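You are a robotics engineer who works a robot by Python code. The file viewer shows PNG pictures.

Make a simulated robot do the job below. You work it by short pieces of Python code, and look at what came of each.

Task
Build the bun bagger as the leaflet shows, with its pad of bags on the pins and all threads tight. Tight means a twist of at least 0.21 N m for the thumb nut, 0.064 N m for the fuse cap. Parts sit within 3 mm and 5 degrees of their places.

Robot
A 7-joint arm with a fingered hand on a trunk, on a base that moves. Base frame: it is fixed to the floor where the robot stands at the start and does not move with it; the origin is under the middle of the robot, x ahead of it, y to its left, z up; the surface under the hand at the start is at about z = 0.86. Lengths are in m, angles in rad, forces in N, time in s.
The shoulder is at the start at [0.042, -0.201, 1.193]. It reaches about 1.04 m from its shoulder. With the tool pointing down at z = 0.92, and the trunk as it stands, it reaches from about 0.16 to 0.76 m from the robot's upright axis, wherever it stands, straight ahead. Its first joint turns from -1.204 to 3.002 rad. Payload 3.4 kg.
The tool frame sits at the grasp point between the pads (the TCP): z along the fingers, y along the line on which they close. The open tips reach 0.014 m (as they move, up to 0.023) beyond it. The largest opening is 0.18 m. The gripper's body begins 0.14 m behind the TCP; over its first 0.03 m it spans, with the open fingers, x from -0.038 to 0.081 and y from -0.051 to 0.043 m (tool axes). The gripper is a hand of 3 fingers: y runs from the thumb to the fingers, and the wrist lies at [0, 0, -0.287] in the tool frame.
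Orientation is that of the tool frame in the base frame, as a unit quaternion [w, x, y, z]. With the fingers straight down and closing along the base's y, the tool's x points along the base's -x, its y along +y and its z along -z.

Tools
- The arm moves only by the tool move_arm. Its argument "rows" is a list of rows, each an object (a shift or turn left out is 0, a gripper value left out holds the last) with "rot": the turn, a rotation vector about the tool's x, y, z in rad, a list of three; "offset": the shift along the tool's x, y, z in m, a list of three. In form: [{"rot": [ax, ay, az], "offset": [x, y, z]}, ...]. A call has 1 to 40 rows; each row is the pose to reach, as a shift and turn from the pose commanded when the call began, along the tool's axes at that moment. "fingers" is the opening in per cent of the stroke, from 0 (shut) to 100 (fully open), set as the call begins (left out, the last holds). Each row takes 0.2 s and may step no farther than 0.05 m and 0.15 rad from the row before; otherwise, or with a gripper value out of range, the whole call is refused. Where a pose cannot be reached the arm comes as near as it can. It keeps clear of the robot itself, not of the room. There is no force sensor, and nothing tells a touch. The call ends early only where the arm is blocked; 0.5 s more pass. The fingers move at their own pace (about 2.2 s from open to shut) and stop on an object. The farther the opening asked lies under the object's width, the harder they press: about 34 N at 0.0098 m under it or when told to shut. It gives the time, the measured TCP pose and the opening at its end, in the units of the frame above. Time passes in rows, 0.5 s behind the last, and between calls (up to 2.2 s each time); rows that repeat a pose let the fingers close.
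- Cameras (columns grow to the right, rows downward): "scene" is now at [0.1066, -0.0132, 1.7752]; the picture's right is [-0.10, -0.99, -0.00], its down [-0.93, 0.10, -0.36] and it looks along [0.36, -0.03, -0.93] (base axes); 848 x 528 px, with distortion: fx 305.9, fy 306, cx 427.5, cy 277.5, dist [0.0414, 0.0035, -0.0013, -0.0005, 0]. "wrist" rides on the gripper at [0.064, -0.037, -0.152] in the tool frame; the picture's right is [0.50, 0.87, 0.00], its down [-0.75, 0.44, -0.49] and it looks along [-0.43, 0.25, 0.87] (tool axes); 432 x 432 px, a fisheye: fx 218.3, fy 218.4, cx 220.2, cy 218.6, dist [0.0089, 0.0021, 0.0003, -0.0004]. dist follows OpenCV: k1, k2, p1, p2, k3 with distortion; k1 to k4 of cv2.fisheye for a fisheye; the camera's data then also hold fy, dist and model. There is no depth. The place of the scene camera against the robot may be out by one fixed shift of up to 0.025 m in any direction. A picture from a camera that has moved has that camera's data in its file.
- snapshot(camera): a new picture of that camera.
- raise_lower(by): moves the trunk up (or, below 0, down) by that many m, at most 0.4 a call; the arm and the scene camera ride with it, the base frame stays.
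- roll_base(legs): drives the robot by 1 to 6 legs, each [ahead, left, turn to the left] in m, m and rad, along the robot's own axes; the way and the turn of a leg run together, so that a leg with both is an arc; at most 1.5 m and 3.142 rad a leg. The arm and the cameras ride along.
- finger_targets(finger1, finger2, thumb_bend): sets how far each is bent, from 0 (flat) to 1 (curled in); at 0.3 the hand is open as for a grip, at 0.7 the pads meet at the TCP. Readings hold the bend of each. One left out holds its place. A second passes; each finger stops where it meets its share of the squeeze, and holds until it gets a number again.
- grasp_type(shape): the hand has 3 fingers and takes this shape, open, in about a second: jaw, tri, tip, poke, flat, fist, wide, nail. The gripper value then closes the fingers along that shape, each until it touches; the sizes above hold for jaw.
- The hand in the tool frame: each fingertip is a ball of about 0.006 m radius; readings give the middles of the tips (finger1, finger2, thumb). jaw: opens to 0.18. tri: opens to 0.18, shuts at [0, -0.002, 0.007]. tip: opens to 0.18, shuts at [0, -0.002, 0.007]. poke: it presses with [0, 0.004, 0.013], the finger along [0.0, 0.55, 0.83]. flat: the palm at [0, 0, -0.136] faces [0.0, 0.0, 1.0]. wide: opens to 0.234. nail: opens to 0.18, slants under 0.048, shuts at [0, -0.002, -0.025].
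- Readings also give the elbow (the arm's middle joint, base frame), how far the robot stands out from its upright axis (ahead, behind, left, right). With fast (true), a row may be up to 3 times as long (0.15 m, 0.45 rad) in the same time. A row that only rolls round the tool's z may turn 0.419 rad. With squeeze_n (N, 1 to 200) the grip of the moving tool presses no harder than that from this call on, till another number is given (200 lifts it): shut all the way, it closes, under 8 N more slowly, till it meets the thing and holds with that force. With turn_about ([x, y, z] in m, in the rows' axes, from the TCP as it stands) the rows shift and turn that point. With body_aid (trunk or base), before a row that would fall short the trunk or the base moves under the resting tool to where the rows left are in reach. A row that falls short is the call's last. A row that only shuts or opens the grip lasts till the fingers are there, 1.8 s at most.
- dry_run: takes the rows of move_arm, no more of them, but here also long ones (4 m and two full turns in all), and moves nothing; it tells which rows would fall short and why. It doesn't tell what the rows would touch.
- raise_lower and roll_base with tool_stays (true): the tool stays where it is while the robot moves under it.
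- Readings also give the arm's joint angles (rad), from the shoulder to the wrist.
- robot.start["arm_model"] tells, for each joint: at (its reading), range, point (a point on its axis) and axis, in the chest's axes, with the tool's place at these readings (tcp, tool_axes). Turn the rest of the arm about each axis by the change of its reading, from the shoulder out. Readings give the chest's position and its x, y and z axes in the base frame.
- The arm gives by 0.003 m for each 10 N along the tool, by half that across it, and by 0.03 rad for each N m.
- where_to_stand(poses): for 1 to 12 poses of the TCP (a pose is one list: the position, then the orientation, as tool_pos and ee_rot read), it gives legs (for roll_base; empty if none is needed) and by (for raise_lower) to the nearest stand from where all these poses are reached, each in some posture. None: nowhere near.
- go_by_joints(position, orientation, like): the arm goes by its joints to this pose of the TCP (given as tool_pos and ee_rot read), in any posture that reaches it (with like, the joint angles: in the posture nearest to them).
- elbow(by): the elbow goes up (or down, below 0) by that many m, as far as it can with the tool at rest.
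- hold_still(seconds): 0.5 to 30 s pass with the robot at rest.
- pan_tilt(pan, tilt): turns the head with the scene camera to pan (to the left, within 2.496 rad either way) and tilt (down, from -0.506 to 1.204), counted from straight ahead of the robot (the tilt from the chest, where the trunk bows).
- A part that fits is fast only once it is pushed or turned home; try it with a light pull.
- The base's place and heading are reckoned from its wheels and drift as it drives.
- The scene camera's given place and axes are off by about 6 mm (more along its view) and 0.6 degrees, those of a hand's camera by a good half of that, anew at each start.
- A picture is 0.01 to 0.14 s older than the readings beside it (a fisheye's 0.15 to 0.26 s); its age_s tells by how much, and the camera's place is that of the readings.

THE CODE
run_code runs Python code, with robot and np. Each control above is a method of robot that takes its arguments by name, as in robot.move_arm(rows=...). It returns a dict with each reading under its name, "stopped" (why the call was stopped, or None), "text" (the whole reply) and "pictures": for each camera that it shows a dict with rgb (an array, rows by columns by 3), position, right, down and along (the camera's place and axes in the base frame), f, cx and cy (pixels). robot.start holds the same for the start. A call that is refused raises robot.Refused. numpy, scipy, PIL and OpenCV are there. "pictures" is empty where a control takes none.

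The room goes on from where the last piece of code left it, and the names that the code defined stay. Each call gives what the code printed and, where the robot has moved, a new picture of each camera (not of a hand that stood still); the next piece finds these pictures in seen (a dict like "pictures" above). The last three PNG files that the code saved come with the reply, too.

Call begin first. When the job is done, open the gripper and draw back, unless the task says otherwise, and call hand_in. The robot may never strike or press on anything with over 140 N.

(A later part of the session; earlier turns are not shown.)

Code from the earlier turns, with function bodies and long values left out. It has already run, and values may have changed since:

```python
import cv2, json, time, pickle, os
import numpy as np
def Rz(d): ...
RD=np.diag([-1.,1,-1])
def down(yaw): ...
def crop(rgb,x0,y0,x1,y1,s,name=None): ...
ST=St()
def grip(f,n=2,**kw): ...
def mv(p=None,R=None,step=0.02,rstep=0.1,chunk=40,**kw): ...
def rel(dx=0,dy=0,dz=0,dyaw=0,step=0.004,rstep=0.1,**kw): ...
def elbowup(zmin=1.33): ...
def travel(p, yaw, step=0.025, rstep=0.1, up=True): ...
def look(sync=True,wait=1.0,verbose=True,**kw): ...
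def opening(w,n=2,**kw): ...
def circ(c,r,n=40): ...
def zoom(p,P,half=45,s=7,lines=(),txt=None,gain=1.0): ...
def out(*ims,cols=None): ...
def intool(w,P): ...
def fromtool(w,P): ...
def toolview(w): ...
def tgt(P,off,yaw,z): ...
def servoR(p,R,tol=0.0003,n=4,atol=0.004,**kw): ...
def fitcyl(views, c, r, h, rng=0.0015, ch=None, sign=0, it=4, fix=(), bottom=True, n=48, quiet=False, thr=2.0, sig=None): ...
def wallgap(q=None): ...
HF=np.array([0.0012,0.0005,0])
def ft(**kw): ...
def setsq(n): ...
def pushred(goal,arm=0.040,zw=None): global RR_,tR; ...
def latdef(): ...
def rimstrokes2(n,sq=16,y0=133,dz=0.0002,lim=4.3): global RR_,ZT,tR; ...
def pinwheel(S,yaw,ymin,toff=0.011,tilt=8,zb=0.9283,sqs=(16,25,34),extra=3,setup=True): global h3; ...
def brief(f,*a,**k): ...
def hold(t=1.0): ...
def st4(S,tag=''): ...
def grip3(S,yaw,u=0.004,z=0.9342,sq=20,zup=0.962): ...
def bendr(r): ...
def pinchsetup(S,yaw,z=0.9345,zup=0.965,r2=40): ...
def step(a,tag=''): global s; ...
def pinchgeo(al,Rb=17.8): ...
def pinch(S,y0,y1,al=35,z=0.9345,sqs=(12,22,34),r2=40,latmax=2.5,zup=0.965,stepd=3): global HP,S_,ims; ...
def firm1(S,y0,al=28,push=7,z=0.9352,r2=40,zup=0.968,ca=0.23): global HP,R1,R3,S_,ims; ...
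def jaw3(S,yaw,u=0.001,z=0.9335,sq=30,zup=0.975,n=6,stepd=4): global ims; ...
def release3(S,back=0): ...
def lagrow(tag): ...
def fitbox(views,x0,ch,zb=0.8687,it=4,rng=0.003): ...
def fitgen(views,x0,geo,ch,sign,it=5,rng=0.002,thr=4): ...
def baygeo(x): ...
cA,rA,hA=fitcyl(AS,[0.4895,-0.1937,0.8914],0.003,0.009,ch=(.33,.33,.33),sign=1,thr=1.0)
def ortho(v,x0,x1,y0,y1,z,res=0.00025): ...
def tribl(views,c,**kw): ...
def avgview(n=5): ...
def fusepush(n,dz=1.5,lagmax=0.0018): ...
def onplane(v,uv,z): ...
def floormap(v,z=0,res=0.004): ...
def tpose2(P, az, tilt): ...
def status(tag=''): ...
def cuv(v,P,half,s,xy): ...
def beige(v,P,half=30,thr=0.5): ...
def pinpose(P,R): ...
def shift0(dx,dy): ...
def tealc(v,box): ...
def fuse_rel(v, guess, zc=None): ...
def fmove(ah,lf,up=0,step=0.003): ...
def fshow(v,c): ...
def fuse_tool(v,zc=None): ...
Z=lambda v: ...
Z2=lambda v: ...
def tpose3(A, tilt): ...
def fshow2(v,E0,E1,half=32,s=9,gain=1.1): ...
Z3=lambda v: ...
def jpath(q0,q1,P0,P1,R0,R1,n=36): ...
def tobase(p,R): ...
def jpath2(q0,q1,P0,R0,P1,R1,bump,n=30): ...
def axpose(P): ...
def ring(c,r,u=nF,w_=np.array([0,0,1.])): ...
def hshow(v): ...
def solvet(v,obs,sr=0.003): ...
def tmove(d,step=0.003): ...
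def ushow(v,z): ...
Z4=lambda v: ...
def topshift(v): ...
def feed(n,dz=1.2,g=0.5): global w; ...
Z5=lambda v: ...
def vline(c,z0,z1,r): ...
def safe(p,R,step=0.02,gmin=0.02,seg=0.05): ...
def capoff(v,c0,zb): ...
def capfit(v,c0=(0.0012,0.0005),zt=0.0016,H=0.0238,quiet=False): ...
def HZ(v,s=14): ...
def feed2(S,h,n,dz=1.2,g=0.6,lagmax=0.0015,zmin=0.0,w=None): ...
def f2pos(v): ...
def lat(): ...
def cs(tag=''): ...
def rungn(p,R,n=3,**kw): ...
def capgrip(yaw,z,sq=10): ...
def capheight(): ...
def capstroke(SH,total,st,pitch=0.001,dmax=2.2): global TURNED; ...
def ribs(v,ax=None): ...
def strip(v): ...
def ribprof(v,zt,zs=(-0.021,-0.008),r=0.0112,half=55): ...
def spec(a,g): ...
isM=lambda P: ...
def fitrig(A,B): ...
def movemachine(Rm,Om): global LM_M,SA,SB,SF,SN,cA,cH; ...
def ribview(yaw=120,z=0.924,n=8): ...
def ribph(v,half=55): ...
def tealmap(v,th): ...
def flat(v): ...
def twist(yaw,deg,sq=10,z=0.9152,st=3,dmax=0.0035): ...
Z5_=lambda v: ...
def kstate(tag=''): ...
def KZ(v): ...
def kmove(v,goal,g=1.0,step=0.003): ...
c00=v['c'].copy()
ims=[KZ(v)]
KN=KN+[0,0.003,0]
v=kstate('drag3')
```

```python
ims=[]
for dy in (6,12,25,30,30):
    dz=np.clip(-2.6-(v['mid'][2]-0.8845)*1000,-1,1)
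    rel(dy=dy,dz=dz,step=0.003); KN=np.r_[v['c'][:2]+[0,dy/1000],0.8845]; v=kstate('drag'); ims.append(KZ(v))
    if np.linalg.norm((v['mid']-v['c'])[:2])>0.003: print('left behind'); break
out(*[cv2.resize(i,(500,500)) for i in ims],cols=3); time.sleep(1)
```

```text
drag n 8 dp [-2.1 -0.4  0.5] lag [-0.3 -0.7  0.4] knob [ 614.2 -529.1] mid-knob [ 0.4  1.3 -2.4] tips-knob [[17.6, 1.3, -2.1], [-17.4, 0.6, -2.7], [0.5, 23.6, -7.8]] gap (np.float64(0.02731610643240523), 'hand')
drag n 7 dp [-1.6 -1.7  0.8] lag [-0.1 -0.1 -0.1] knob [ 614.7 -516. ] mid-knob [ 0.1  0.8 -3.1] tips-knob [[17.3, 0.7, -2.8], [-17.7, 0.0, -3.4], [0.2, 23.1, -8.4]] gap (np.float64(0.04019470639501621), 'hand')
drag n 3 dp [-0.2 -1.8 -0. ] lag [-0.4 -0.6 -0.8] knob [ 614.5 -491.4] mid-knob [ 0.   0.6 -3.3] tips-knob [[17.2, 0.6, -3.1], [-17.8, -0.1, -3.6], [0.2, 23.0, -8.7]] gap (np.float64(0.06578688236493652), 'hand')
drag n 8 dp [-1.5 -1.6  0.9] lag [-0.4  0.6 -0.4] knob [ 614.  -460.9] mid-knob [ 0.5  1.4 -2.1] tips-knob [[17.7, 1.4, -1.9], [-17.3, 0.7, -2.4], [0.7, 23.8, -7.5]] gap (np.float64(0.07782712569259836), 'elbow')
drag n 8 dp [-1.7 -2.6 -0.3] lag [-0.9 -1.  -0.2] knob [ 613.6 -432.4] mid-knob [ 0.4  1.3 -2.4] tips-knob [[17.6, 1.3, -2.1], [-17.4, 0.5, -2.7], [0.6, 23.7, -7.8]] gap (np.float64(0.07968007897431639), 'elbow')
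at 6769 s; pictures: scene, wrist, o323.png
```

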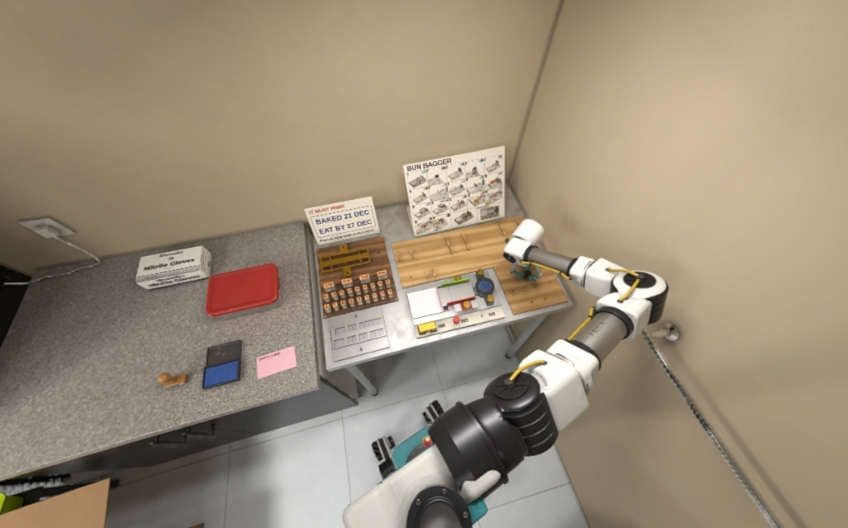

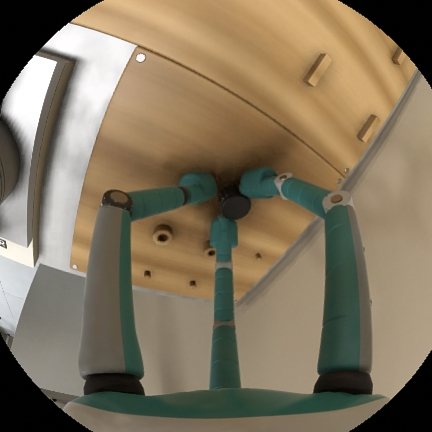

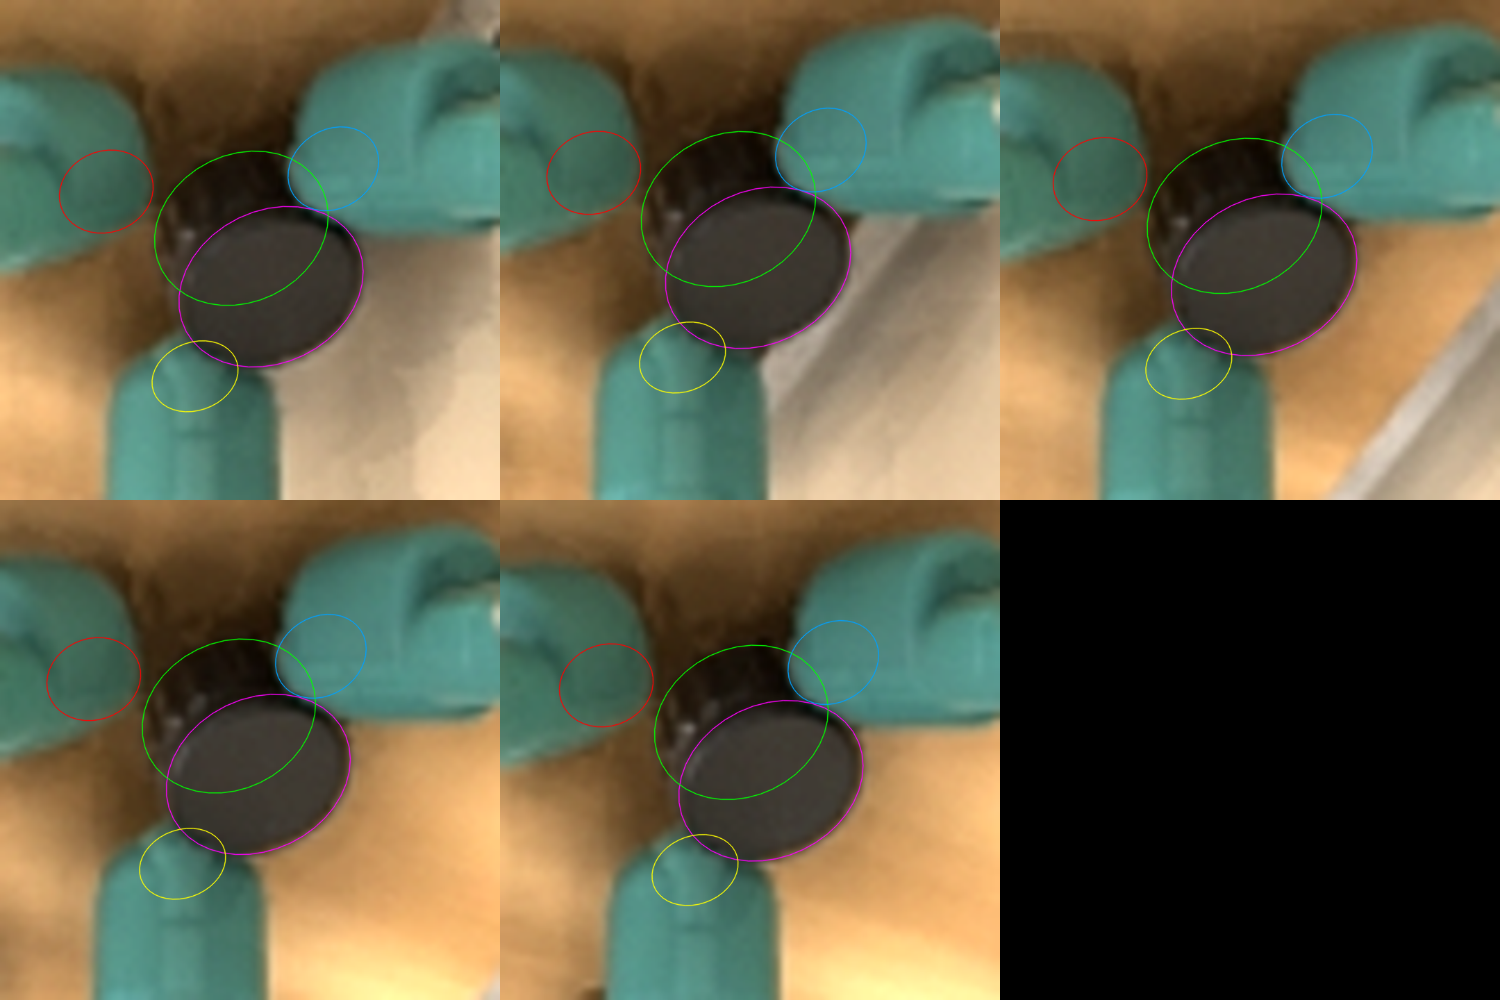

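```python
rel(dy=12,dz=-0.3,step=0.003); rel(dz=-0.7); ft(finger1=float(bendr(26)),finger2=float(bendr(26)),thumb_bend=float(bendr(16))); KN=np.array([0.6136,-0.4204,0.8845]); v=kstate('free'); K2=v['c'].copy()
rel(dz=30,step=0.005); opening(0.044,n=1); mv([K2[0],K2[1],0.92],-180); ST.yaw=-180
KV3=[]
for yw in [-170,-70,30]:
    travel([K2[0],K2[1],0.912],yw); elbowup(1.33); KV3.append(avgview(6)); print(wallgap(),KV3[-1]['nl'])
c,r,h=fitcyl(KV3,K2,0.0124,0.0155,rng=0.003,sign=1); K2=c.copy()
out(*[zoom(x,K2-[0,0,0.006],24,12,gain=3.0) for x in KV3],*[zoom(x,K2-[0,0,0.006],24,12,gain=1.5,lines=[circ(c,r),circ(c-[0,0,h],r)]) for x in KV3],cols=3); time.sleep(1)
```

```text
free n 9 dp [-1.1 -1.8 -1.1] lag [-0.6 -1.1  0.3] knob [ 614.9 -419.5] mid-knob [-0.5  0.3 -3. ] tips-knob [[21.1, -1.9, -2.6], [-22.2, -2.7, -3.0], [-0.5, 26.3, -9.6]] gap (np.float64(0.08112019067269638), 'elbow')
(np.float64(0.06934532535913107), 'fore') 8
(np.float64(0.07005497689652934), 'fore') 10
(np.float64(0.050093527735585286), 'cam') 16
cyl [ 614.69 -419.71  884.35] d 24.90 h 15.10 n 144 med 0.20 sd [0.05 0.06 0.3  0.09 0.71]
at 6790 s; pictures: scene, wrist, o324.png
```

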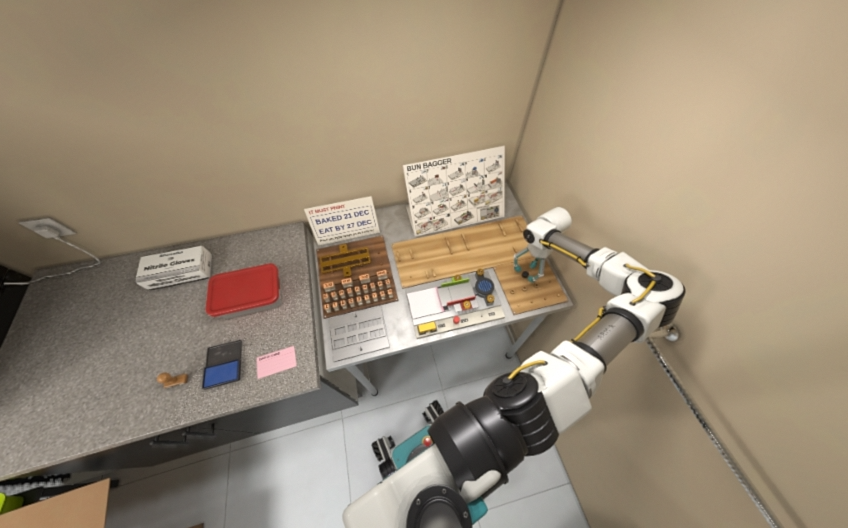

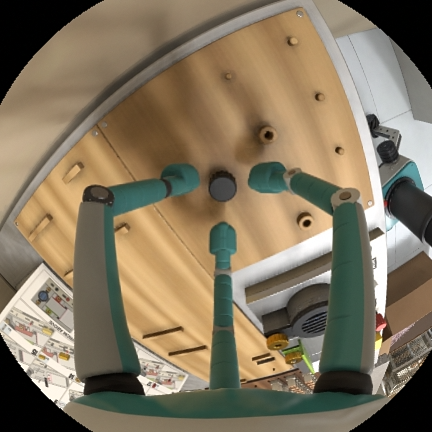

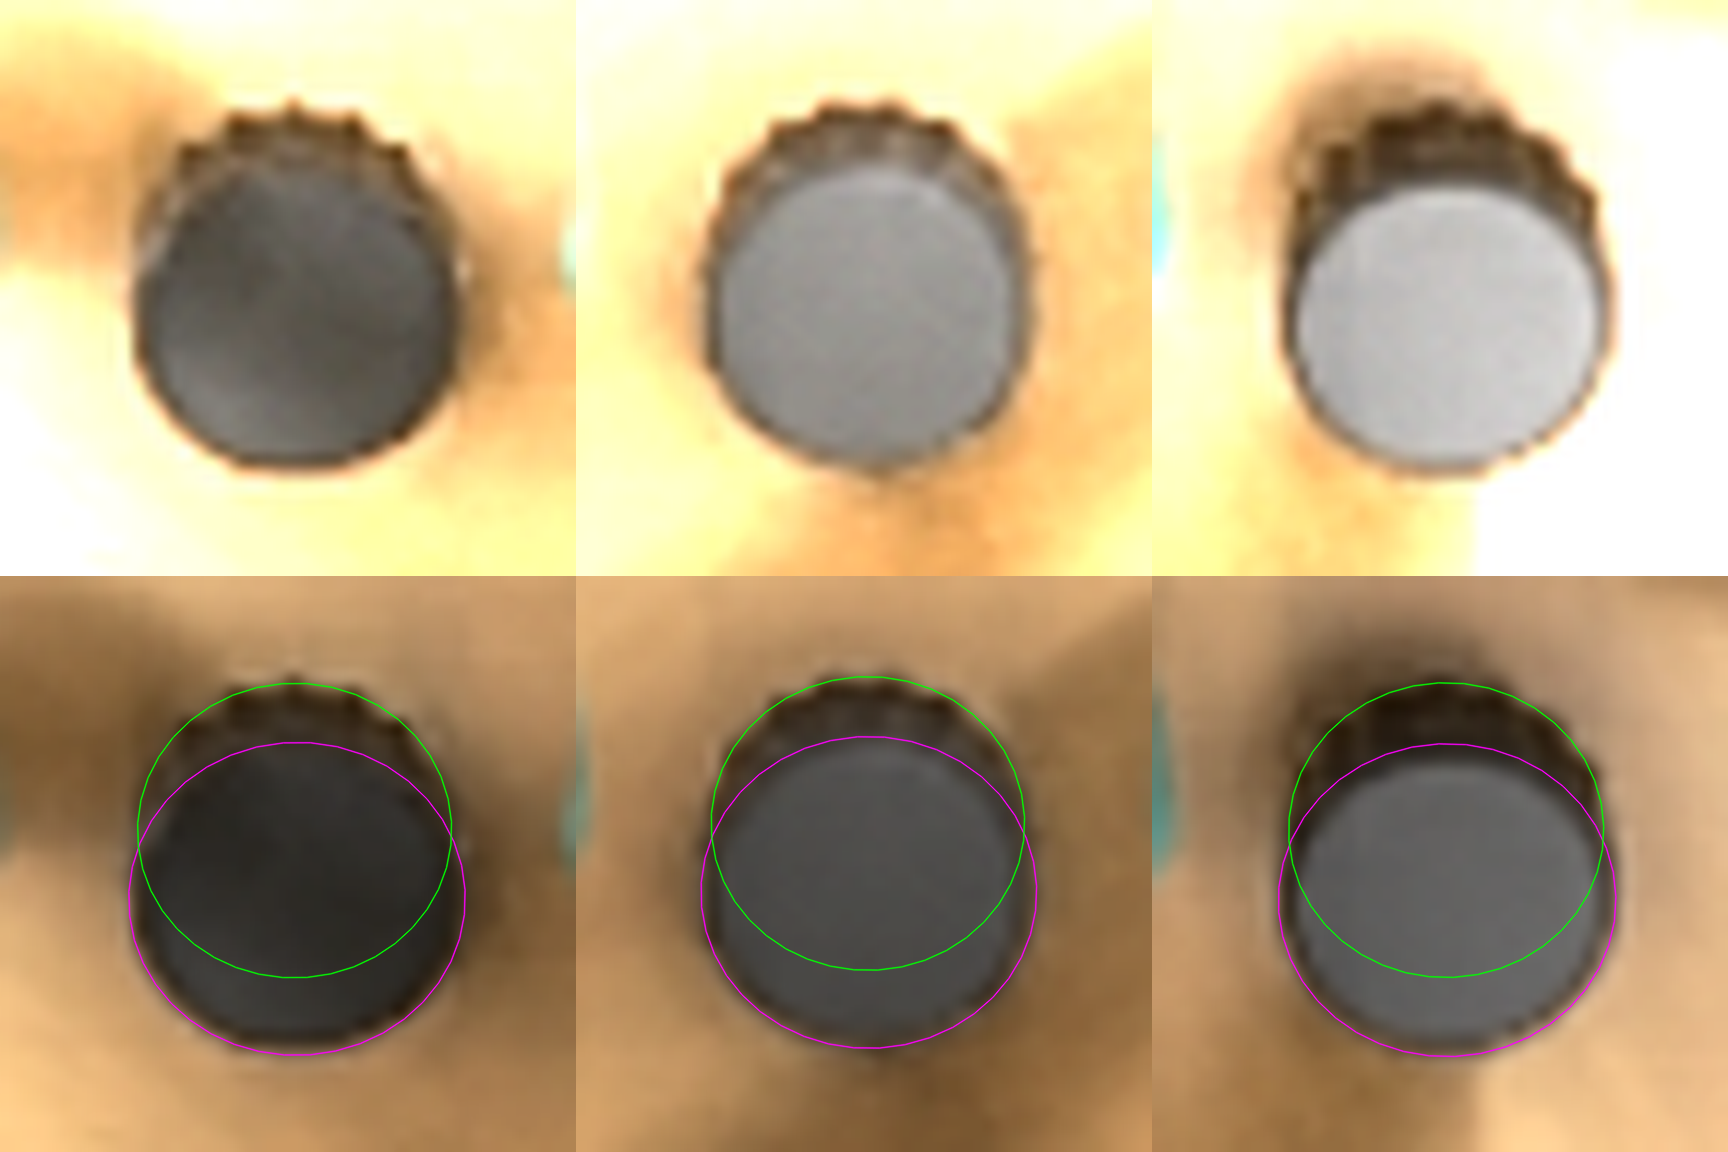

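```python
mv([K2[0],K2[1],0.99],step=0.012); travel([0.55,-0.28,1.0],22); opening(0.03,n=1); AV=[]
for yw,z in [(22,0.962),(22,0.940),(-98,0.962),(-98,0.940)]:
    if abs(ST.yaw-yw)>5: mv([ST.cp_[0],ST.cp_[1],0.975],step=0.01); travel([cA[0],cA[1],0.975],yw); elbowup(1.33)
    travel([cA[0],cA[1],max(z,0.975) if np.linalg.norm((ST.cp_-cA)[:2])>0.01 else z],yw); mv([cA[0],cA[1],z],yw,step=0.006); v=avgview(6); AV.append(v); print(yw,z,v['nl'],((v['tp']-ST.cp_)*1000).round(1))
mv([ST.cp_[0],ST.cp_[1],0.975],step=0.01)
out(*[zoom(x,cA-[0,0,0.004],14,16,gain=1.2,lines=[circ(cA,0.0031),circ(cA-[0,0,0.0096],0.0031)]) for x in AV],*[zoom(x,cA-[0,0,0.004],14,16,gain=1.2) for x in AV],cols=4); time.sleep(1)
```

```text
22 0.962 12 [-0.9  1.1  1.5]
22 0.94 12 [-1.1  0.8 -0.1]
-98 0.962 8 [ 1.6  0.7 -0.2]
-98 0.94 8 [ 1.2  1.6 -0.2]
at 6812 s; pictures: scene, wrist, o325.png
```

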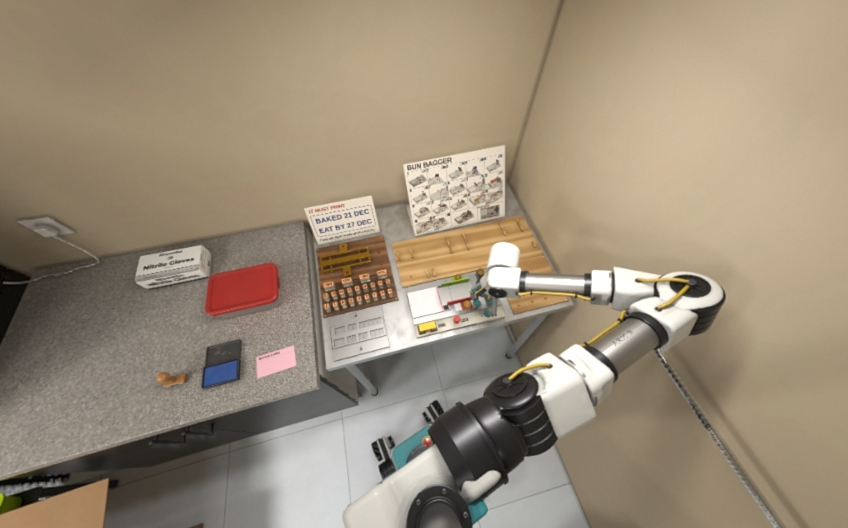

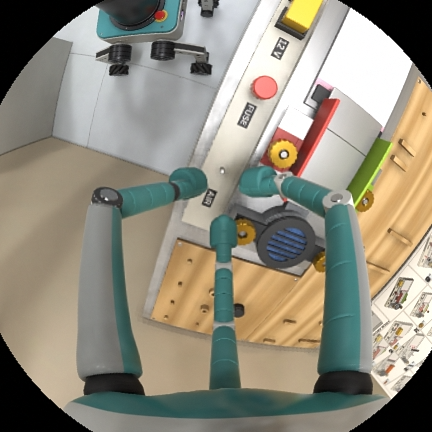

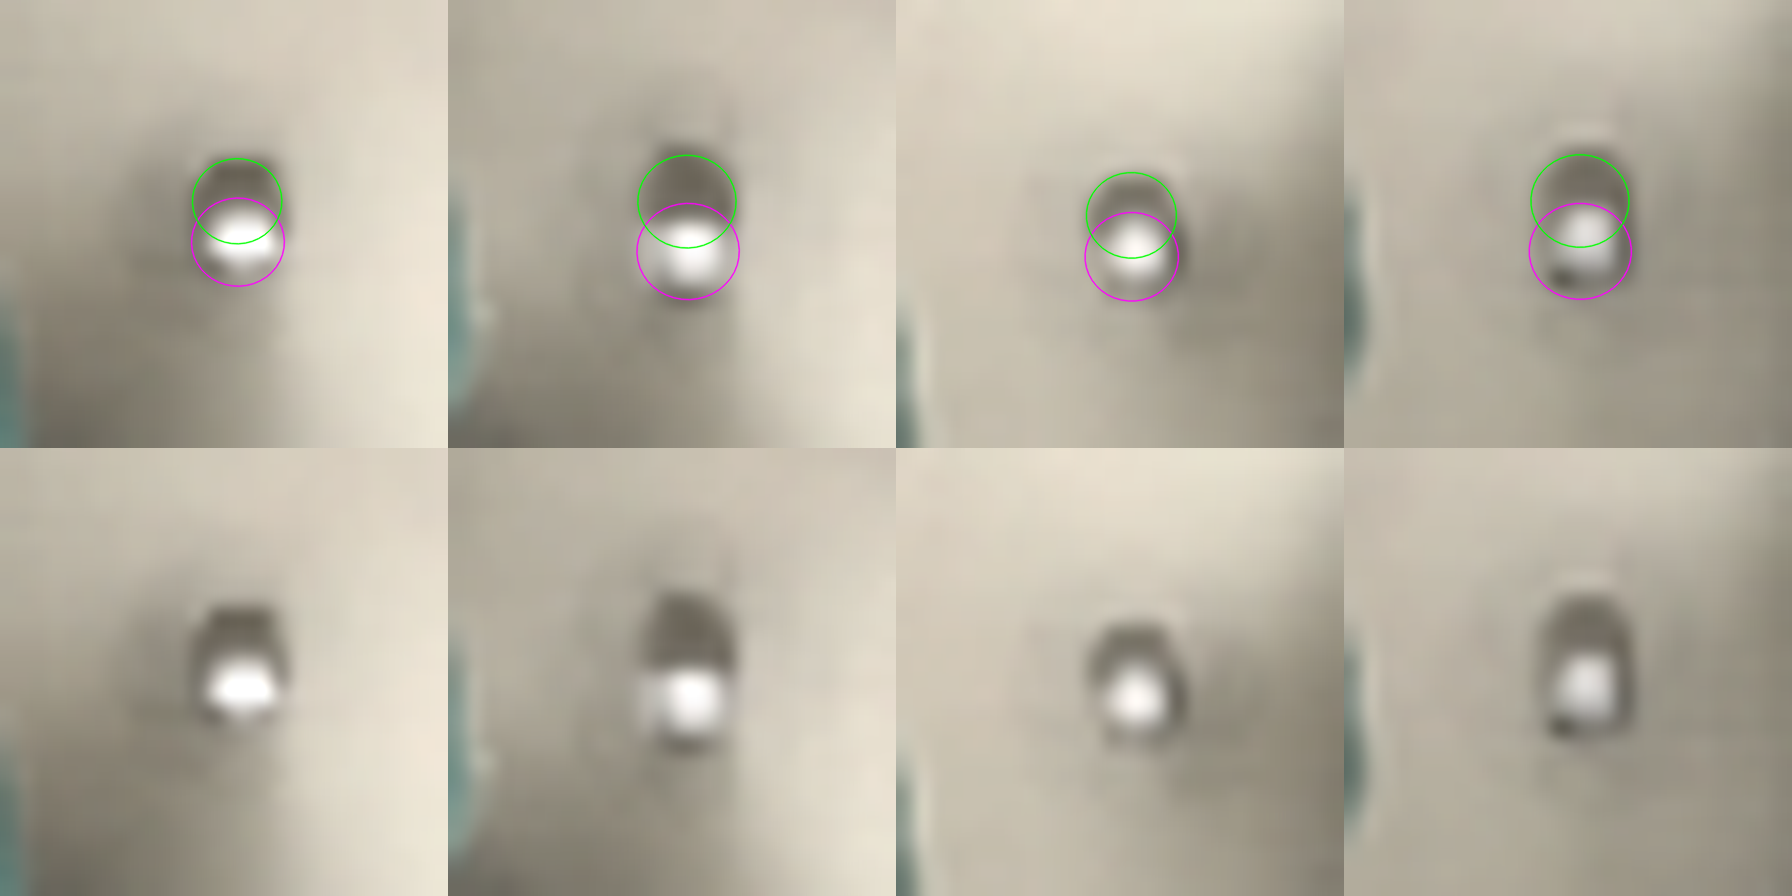

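```python
travel([0.53,-0.25,1.0],-30); elbowup(1.33); opening(0.038,n=1); travel([K2[0],K2[1],0.99],22); elbowup(1.33); mv(tgt(K2,HF,22,0.905),22,step=0.01)
w=servoR(tgt(K2,HF,22,0.903),down(22),tol=0.0004,n=2,atol=0.02)
mv(tgt(K2,HF,22,0.887),22,step=0.004)
w=servoR(tgt(K2,HF,22,0.8862),down(22),tol=0.0004,n=3,atol=0.02); va=avgview(4)
def knobfit(v,zt,quiet=False):
    cc,rr,_=fitcyl(toolview(v),np.array([0.0012,0.0005,zt]),0.0124,0.0152,rng=0.002,sign=1,fix=('z','h'),quiet=quiet); return cc
knobfit(va,K2[2]-va['tp'][2]); print('map',(RD@intool(va,K2)*1000).round(2))
opening(0.029,n=1,squeeze_n=5); grip(0,n=1,squeeze_n=5); hold(1.0); grip(0,n=1,squeeze_n=8); hold(1.0); vb=avgview(4); print(ST.w,lat(),vb['tp']*1000)
zg=vb['tp'][2]; ZK=K2[2]-zg; knobfit(vb,ZK)
rel(dz=12,step=0.003); vc=avgview(4); print(ST.w); knobfit(vc,ZK)
Z6=lambda v:crop(np.clip(np.asarray(v['rgb'])*1.8,0,255),198,166,252,220,9)
out(Z6(va),Z6(vb),Z6(vc),cols=3); time.sleep(1)
```

```text
servo 2 err [-0.27 -0.43  0.07] ang [1.4 0.3 5. ] n 9
servo 3 err [ 0.29 -0.09 -0.33] ang [ 0.7 -1.1 -3.1] n 11
cyl [ 1.55  0.13 -2.18] d 25.01 h 15.20 n 40 med 0.14 sd [0.1  0.09 0.01 0.07 0.01]
map [ 1.42  0.32 -2.18]
0.0217 17/0.2/7 17/0.1/6 15/0.2/7 [ 613.5003 -420.5361  886.3869]
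cyl [ 0.55  1.15 -2.04] d 25.03 h 15.20 n 22 med 0.23 sd [0.14 0.12 0.01 0.1  0.01]
0.0217
cyl [ 0.71  1.16 -2.04] d 25.04 h 15.20 n 28 med 0.17 sd [0.11 0.1  0.01 0.08 0.01]
at 6839 s; pictures: scene, wrist, o326.png
```

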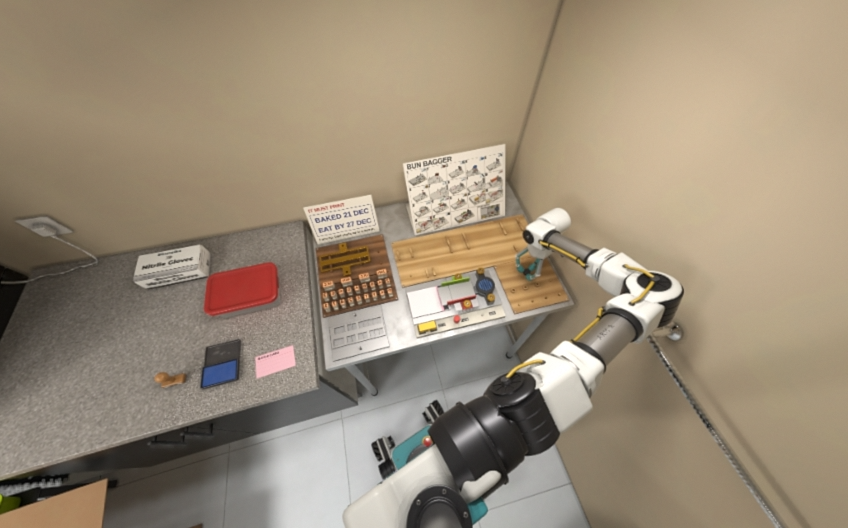

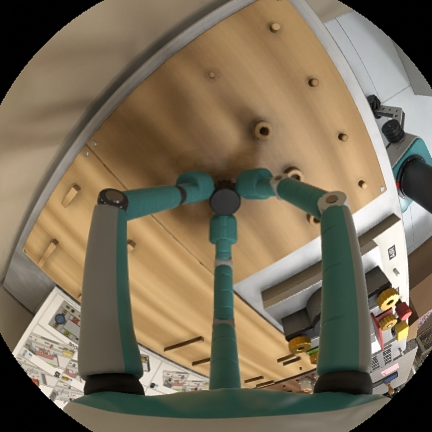

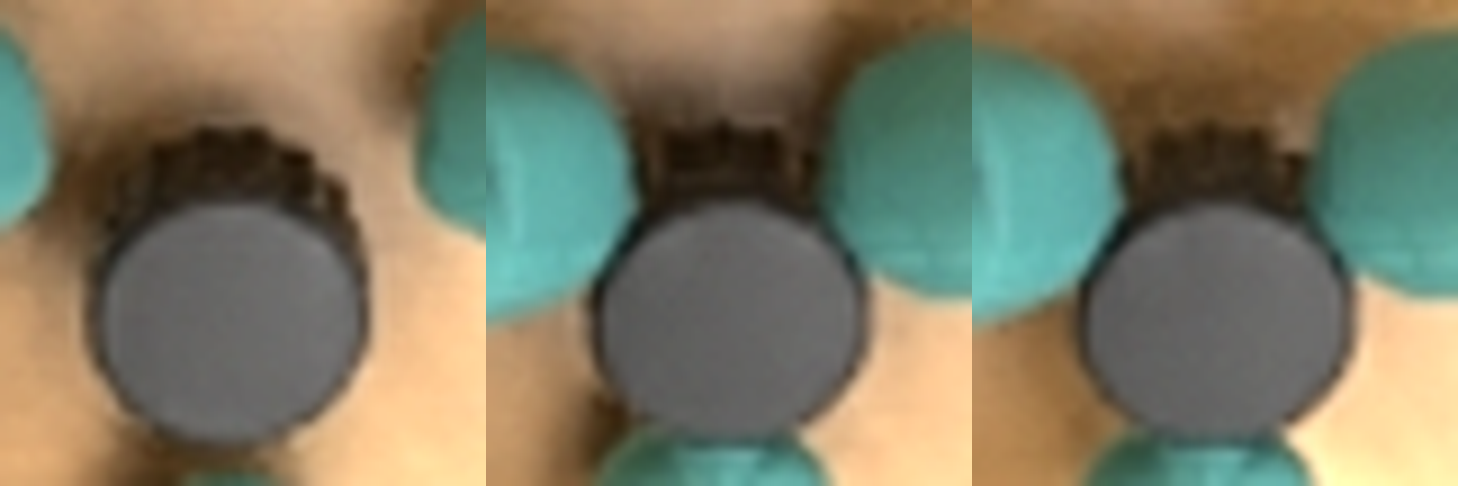

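```python
rel(dz=40,step=0.008); travel([0.60,-0.38,1.0],22); travel([0.50,-0.20,0.99],22); elbowup(1.33); travel([cA[0],cA[1],0.965],22,step=0.01)
v=avgview(4); cc=knobfit(v,ZK); print(ST.w); hN=np.r_[cc[:2],0]
mv(tgt(cA,hN,22,0.945),22,step=0.005); w=servoR(tgt(cA,hN,22,0.945),down(22),tol=0.0004,n=2,atol=0.02); v1=avgview(5); c1=knobfit(v1,ZK)
mv(tgt(cA,hN,22,0.917),22,step=0.004); w=servoR(tgt(cA,hN,22,0.916),down(22),tol=0.0003,n=3,atol=0.02); v2=avgview(5); c2=knobfit(v2,ZK); print(lat(),v1['nl'],v2['nl'])
def AZ(v,h,s=12): return zoom(v,fromtool(v,RD@np.array([0,0,-0.014])),30,s,gain=1.5,lines=[circ(cA,0.0031),circ(cA-[0,0,0.0096],0.0031),circ(fromtool(v,RD@(h+[0,0,ZK])),0.0124),circ(fromtool(v,RD@(h+[0,0,ZK-0.0152])),0.0124)])
out(AZ(v1,hN),AZ(v2,hN),cols=2); time.sleep(1)
```

```text
cyl [ 0.84  0.76 -2.04] d 24.83 h 15.20 n 28 med 0.19 sd [0.12 0.11 0.01 0.08 0.01]
0.0209
servo 1 err [ 0.34  0.15 -0.66] ang [-7.2  0.9  6.7] n 14
cyl [ 0.79  0.93 -2.04] d 25.12 h 15.20 n 28 med 0.14 sd [0.11 0.1  0.01 0.08 0.01]
servo 3 err [-0.28 -0.58  0.51] ang [ 0.  -2.9 -1.9] n 12
cyl [ 0.79  0.96 -2.04] d 24.96 h 15.20 n 27 med 0.12 sd [0.12 0.1  0.01 0.08 0.01]
18/0.5/7 16/-0.0/7 15/0.6/7 14 12
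at 6858 s; pictures: scene, wrist, o327.png
```

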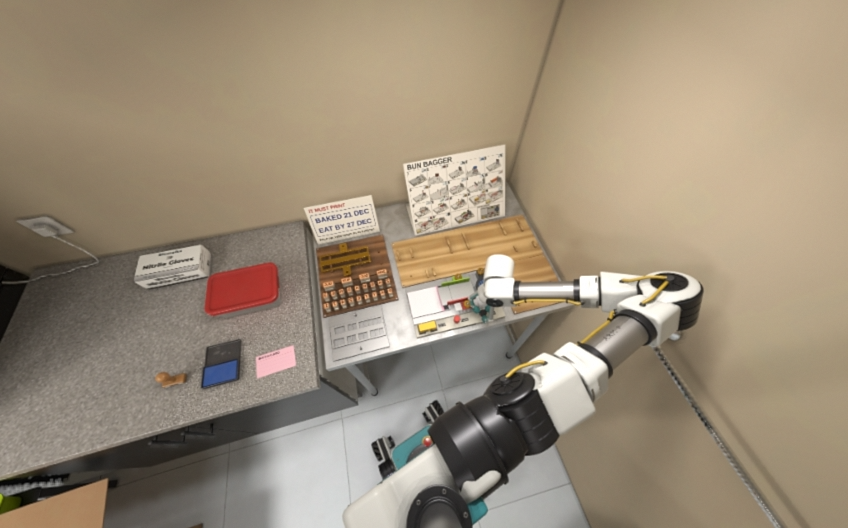

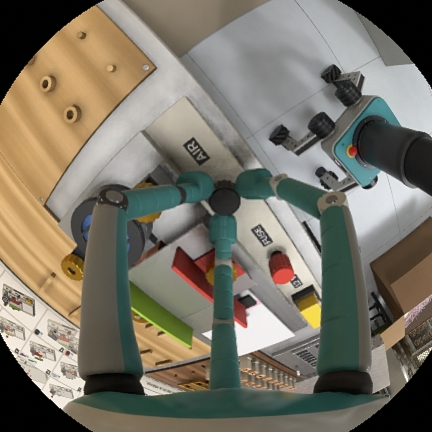

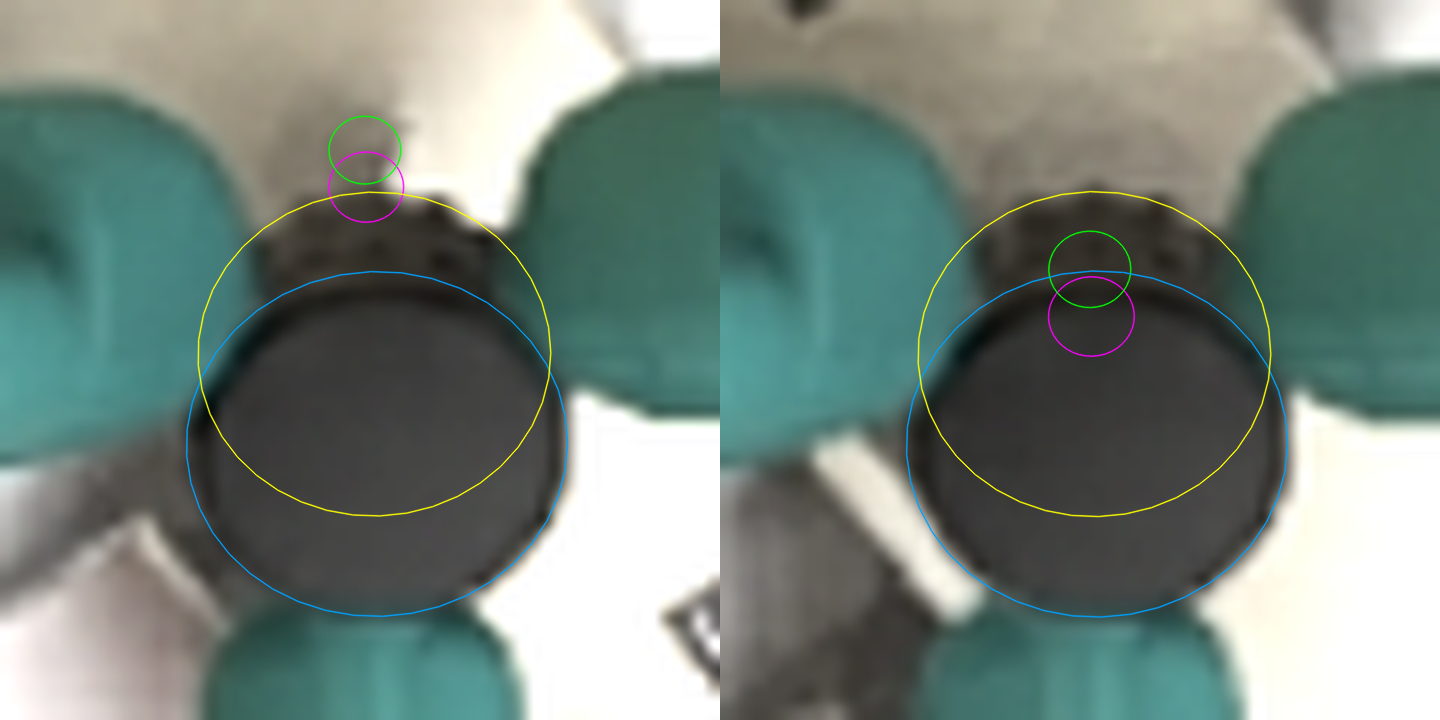

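```python
hN=np.array([0.0008,0.00095,0]); SAx=cA[:2]+Rz(22)[:2,:2]@np.array([-0.5,0.866])*0.0002
def feed3(n,dz=1.2,g=0.6,lagmax=0.002,zmin=0.9045):
    global w
    for k in range(n):
        e=SAx-fromtool(w,RD@(hN+[0,0,-0.0177]))[:2]; d=e*1000*g
        rel(dx=d[0],dy=d[1],dz=-dz,step=0.001); w=avgview(2); L=w['tp'][2]-ST.cp_[2]; cc=knobfit(w,ZK,True)
        e=SAx-fromtool(w,RD@(hN+[0,0,-0.0177]))[:2]
        print('z %.1f lag %.1f'%(w['tp'][2]*1000,L*1000),'err',(e*1000).round(1),'knob',(cc[:2]*1000).round(2),'n',w['nl'],'w %.1f'%(ST.w*1000),lat()); ims.append(Z6(w))
        if L>lagmax or w['tp'][2]<zmin or np.linalg.norm(cc[:2]-hN[:2])>0.001: print('stop'); break
w=look(verbose=False); ims=[]; feed3(10)
out(*ims[-6:],cols=3); time.sleep(1)
```

```text
z 915.2 lag 0.8 err [-0.5  0.2] knob [0.48 0.29] n 13 w 21.1 16/1.4/7 17/0.3/6 16/-0.7/7
z 913.7 lag 0.6 err [0.4 0.3] knob [0.83 0.4 ] n 11 w 21.1 17/0.2/7 17/0.3/6 16/-0.7/7
z 913.2 lag 1.3 err [ 0.6 -0.4] knob [1.16 0.23] n 12 w 20.9 17/0.4/7 18/-0.6/7 16/-0.7/7
z 911.9 lag 1.1 err [-0.1 -0.1] knob [0.96 0.26] n 11 w 20.9 17/-0.1/7 18/-0.6/7 16/-0.7/7
z 910.3 lag 0.8 err [-0.   0.4] knob [1.14 0.12] n 13 w 20.9 17/-0.1/7 18/-0.6/7 16/-0.7/7
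z 909.3 lag 1.0 err [0.5 0.6] knob [2.03 0.62] n 11 w 20.8 15/0.2/7 16/0.1/6 14/-0.1/6
stop
at 6866 s; pictures: scene, wrist, o328.png
```

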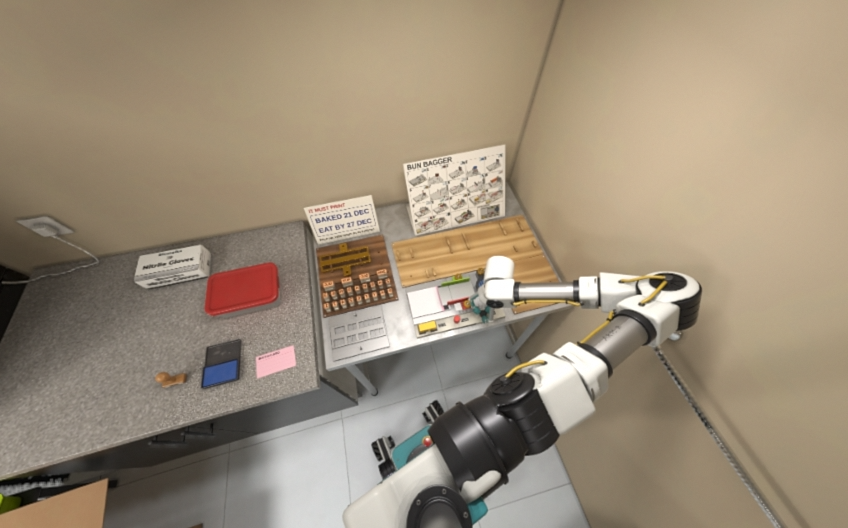

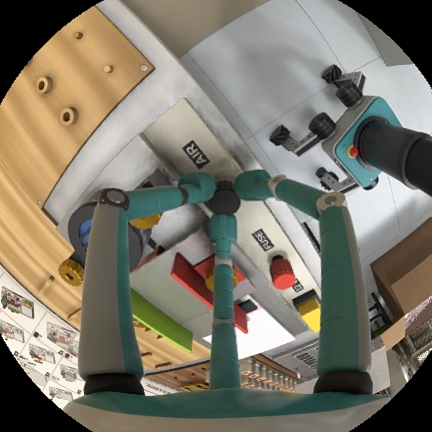

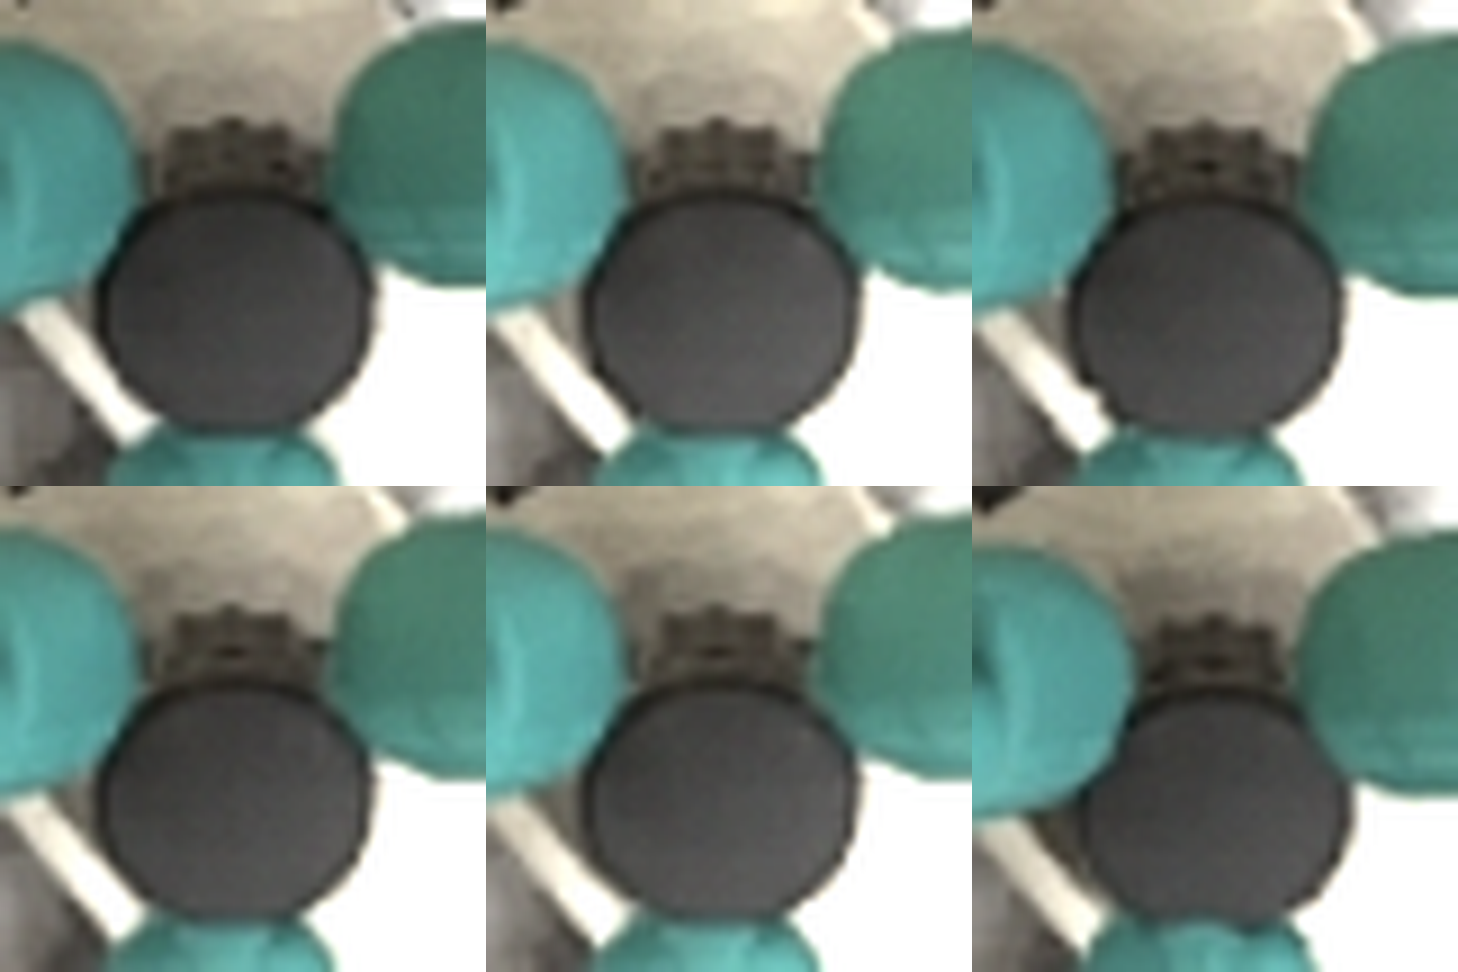

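```python
v=avgview(8); print(v['nl'],(v['tp']*1000).round(1),((v['tp']-ST.cp_)*1000).round(1),ST.w,lat(),ST.r['bend']); 
t=toolview(v)
for zt in (ZK+0.002,ZK,ZK-0.002,ZK-0.004): cc=knobfit(v,zt); print('   world',((fromtool(v,RD@cc)-cA)*1000).round(1))
Z7=lambda v:crop(np.clip(np.asarray(v['rgb'])*1.8,0,255),175,155,275,255,8)
out(Z7(v2),Z7(v),cols=2); time.sleep(1)
```

```text
11 [ 488.5 -189.7  909.3] [-0.8 -1.1  1. ] 0.0209 15/-0.1/6 16/0.1/6 14/-0.1/6 [0.66, 0.66, 0.66]
cyl [ 1.2   0.1  -0.04] d 25.94 h 15.20 n 20 med 0.14 sd [0.13 0.14 0.01 0.1  0.01]
   world [ 0.1 -1.1 17.4]
cyl [ 1.97  0.53 -2.04] d 26.40 h 15.20 n 21 med 0.15 sd [0.14 0.14 0.01 0.1  0.01]
   world [ 0.6 -0.4 15.4]
cyl [ 1.77  1.74 -4.04] d 25.06 h 15.20 n 23 med 0.15 sd [0.14 0.11 0.01 0.09 0.01]
   world [-0.   0.6 13.4]
cyl [ 2.52  2.21 -6.04] d 25.40 h 15.20 n 23 med 0.20 sd [0.15 0.12 0.01 0.09 0.01]
   world [ 0.5  1.3 11.4]
at 6867 s; pictures: scene, wrist, o329.png
```

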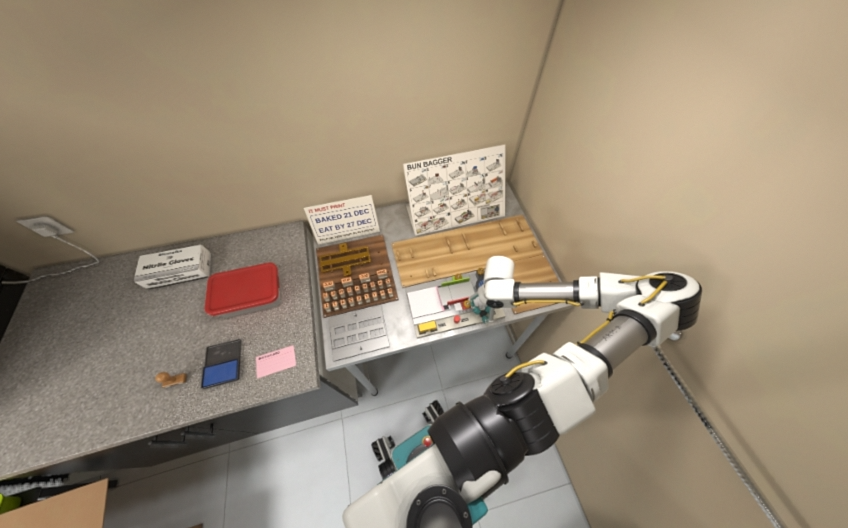

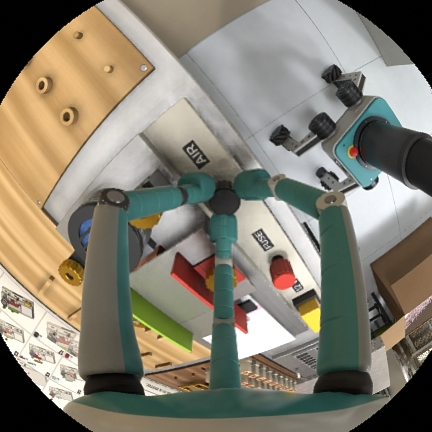

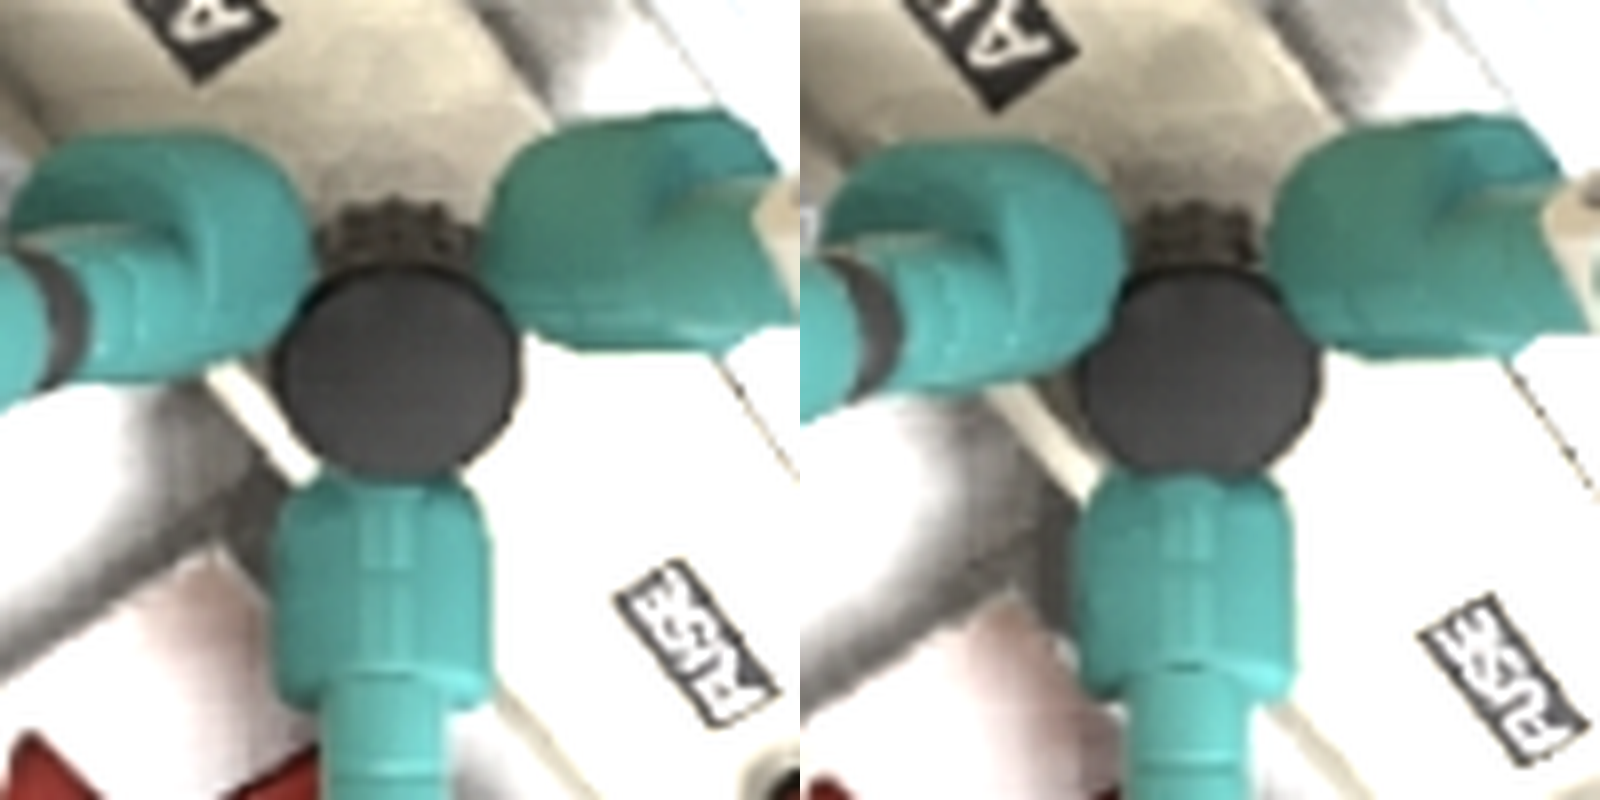

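```python
def kz(v):
    # height of the knob if it is on the shaft's axis, and the misfit
    c,r,h=fitcyl(v,np.array([cA[0],cA[1],ST.kz]),0.0124,0.0152,rng=0.002,sign=1,fix=('x','y','h','r'),quiet=True); ST.kz=c[2]
    c2,r2,_=fitcyl(v,c,0.0124,0.0152,rng=0.001,sign=1,fix=('z','h'),quiet=True); return round(c[2]*1000,1),((c2-c)[:2]*1000).round(1),round(r2*2000,1)
ST.kz=0.905; print(kz(v)); ims=[Z6(v)]
for k in range(4):
    rel(dz=-1.2,step=0.001); w=avgview(3); L=w['tp'][2]-ST.cp_[2]; print('z %.1f lag %.1f'%(w['tp'][2]*1000,L*1000),((w['tp']-ST.cp_)[:2]*1000).round(1),kz(w),w['nl'],ST.w,lat()); ims.append(Z6(w))
    if L>0.003: break
out(*ims,cols=3); time.sleep(1)
```

```text
(np.float64(906.8), array([-0.4,  0.1]), np.float64(24.7))
z 907.7 lag 0.5 [-0.7 -0.4] (np.float64(905.0), array([-0.3,  0.6]), np.float64(24.9)) 12 0.0209 15/0.3/7 16/0.1/6 14/-0.1/6
z 907.3 lag 1.4 [-0.4 -0.8] (np.float64(904.9), array([ 0.1, -0.1]), np.float64(25.1)) 10 0.0209 14/0.5/7 16/0.6/6 15/0.1/7
z 906.1 lag 1.4 [ 0.1 -0.6] (np.float64(903.9), array([ 0.2, -0.2]), np.float64(25.0)) 8 0.0209 14/0.5/7 15/0.7/6 15/0.1/7
z 904.9 lag 1.3 [-0.1 -0.9] (np.float64(901.7), array([ 0.1, -0. ]), np.float64(25.1)) 8 0.0199 14/0.5/7 15/0.7/6 15/0.1/7
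at 6872 s; pictures: scene, wrist, o330.png
```

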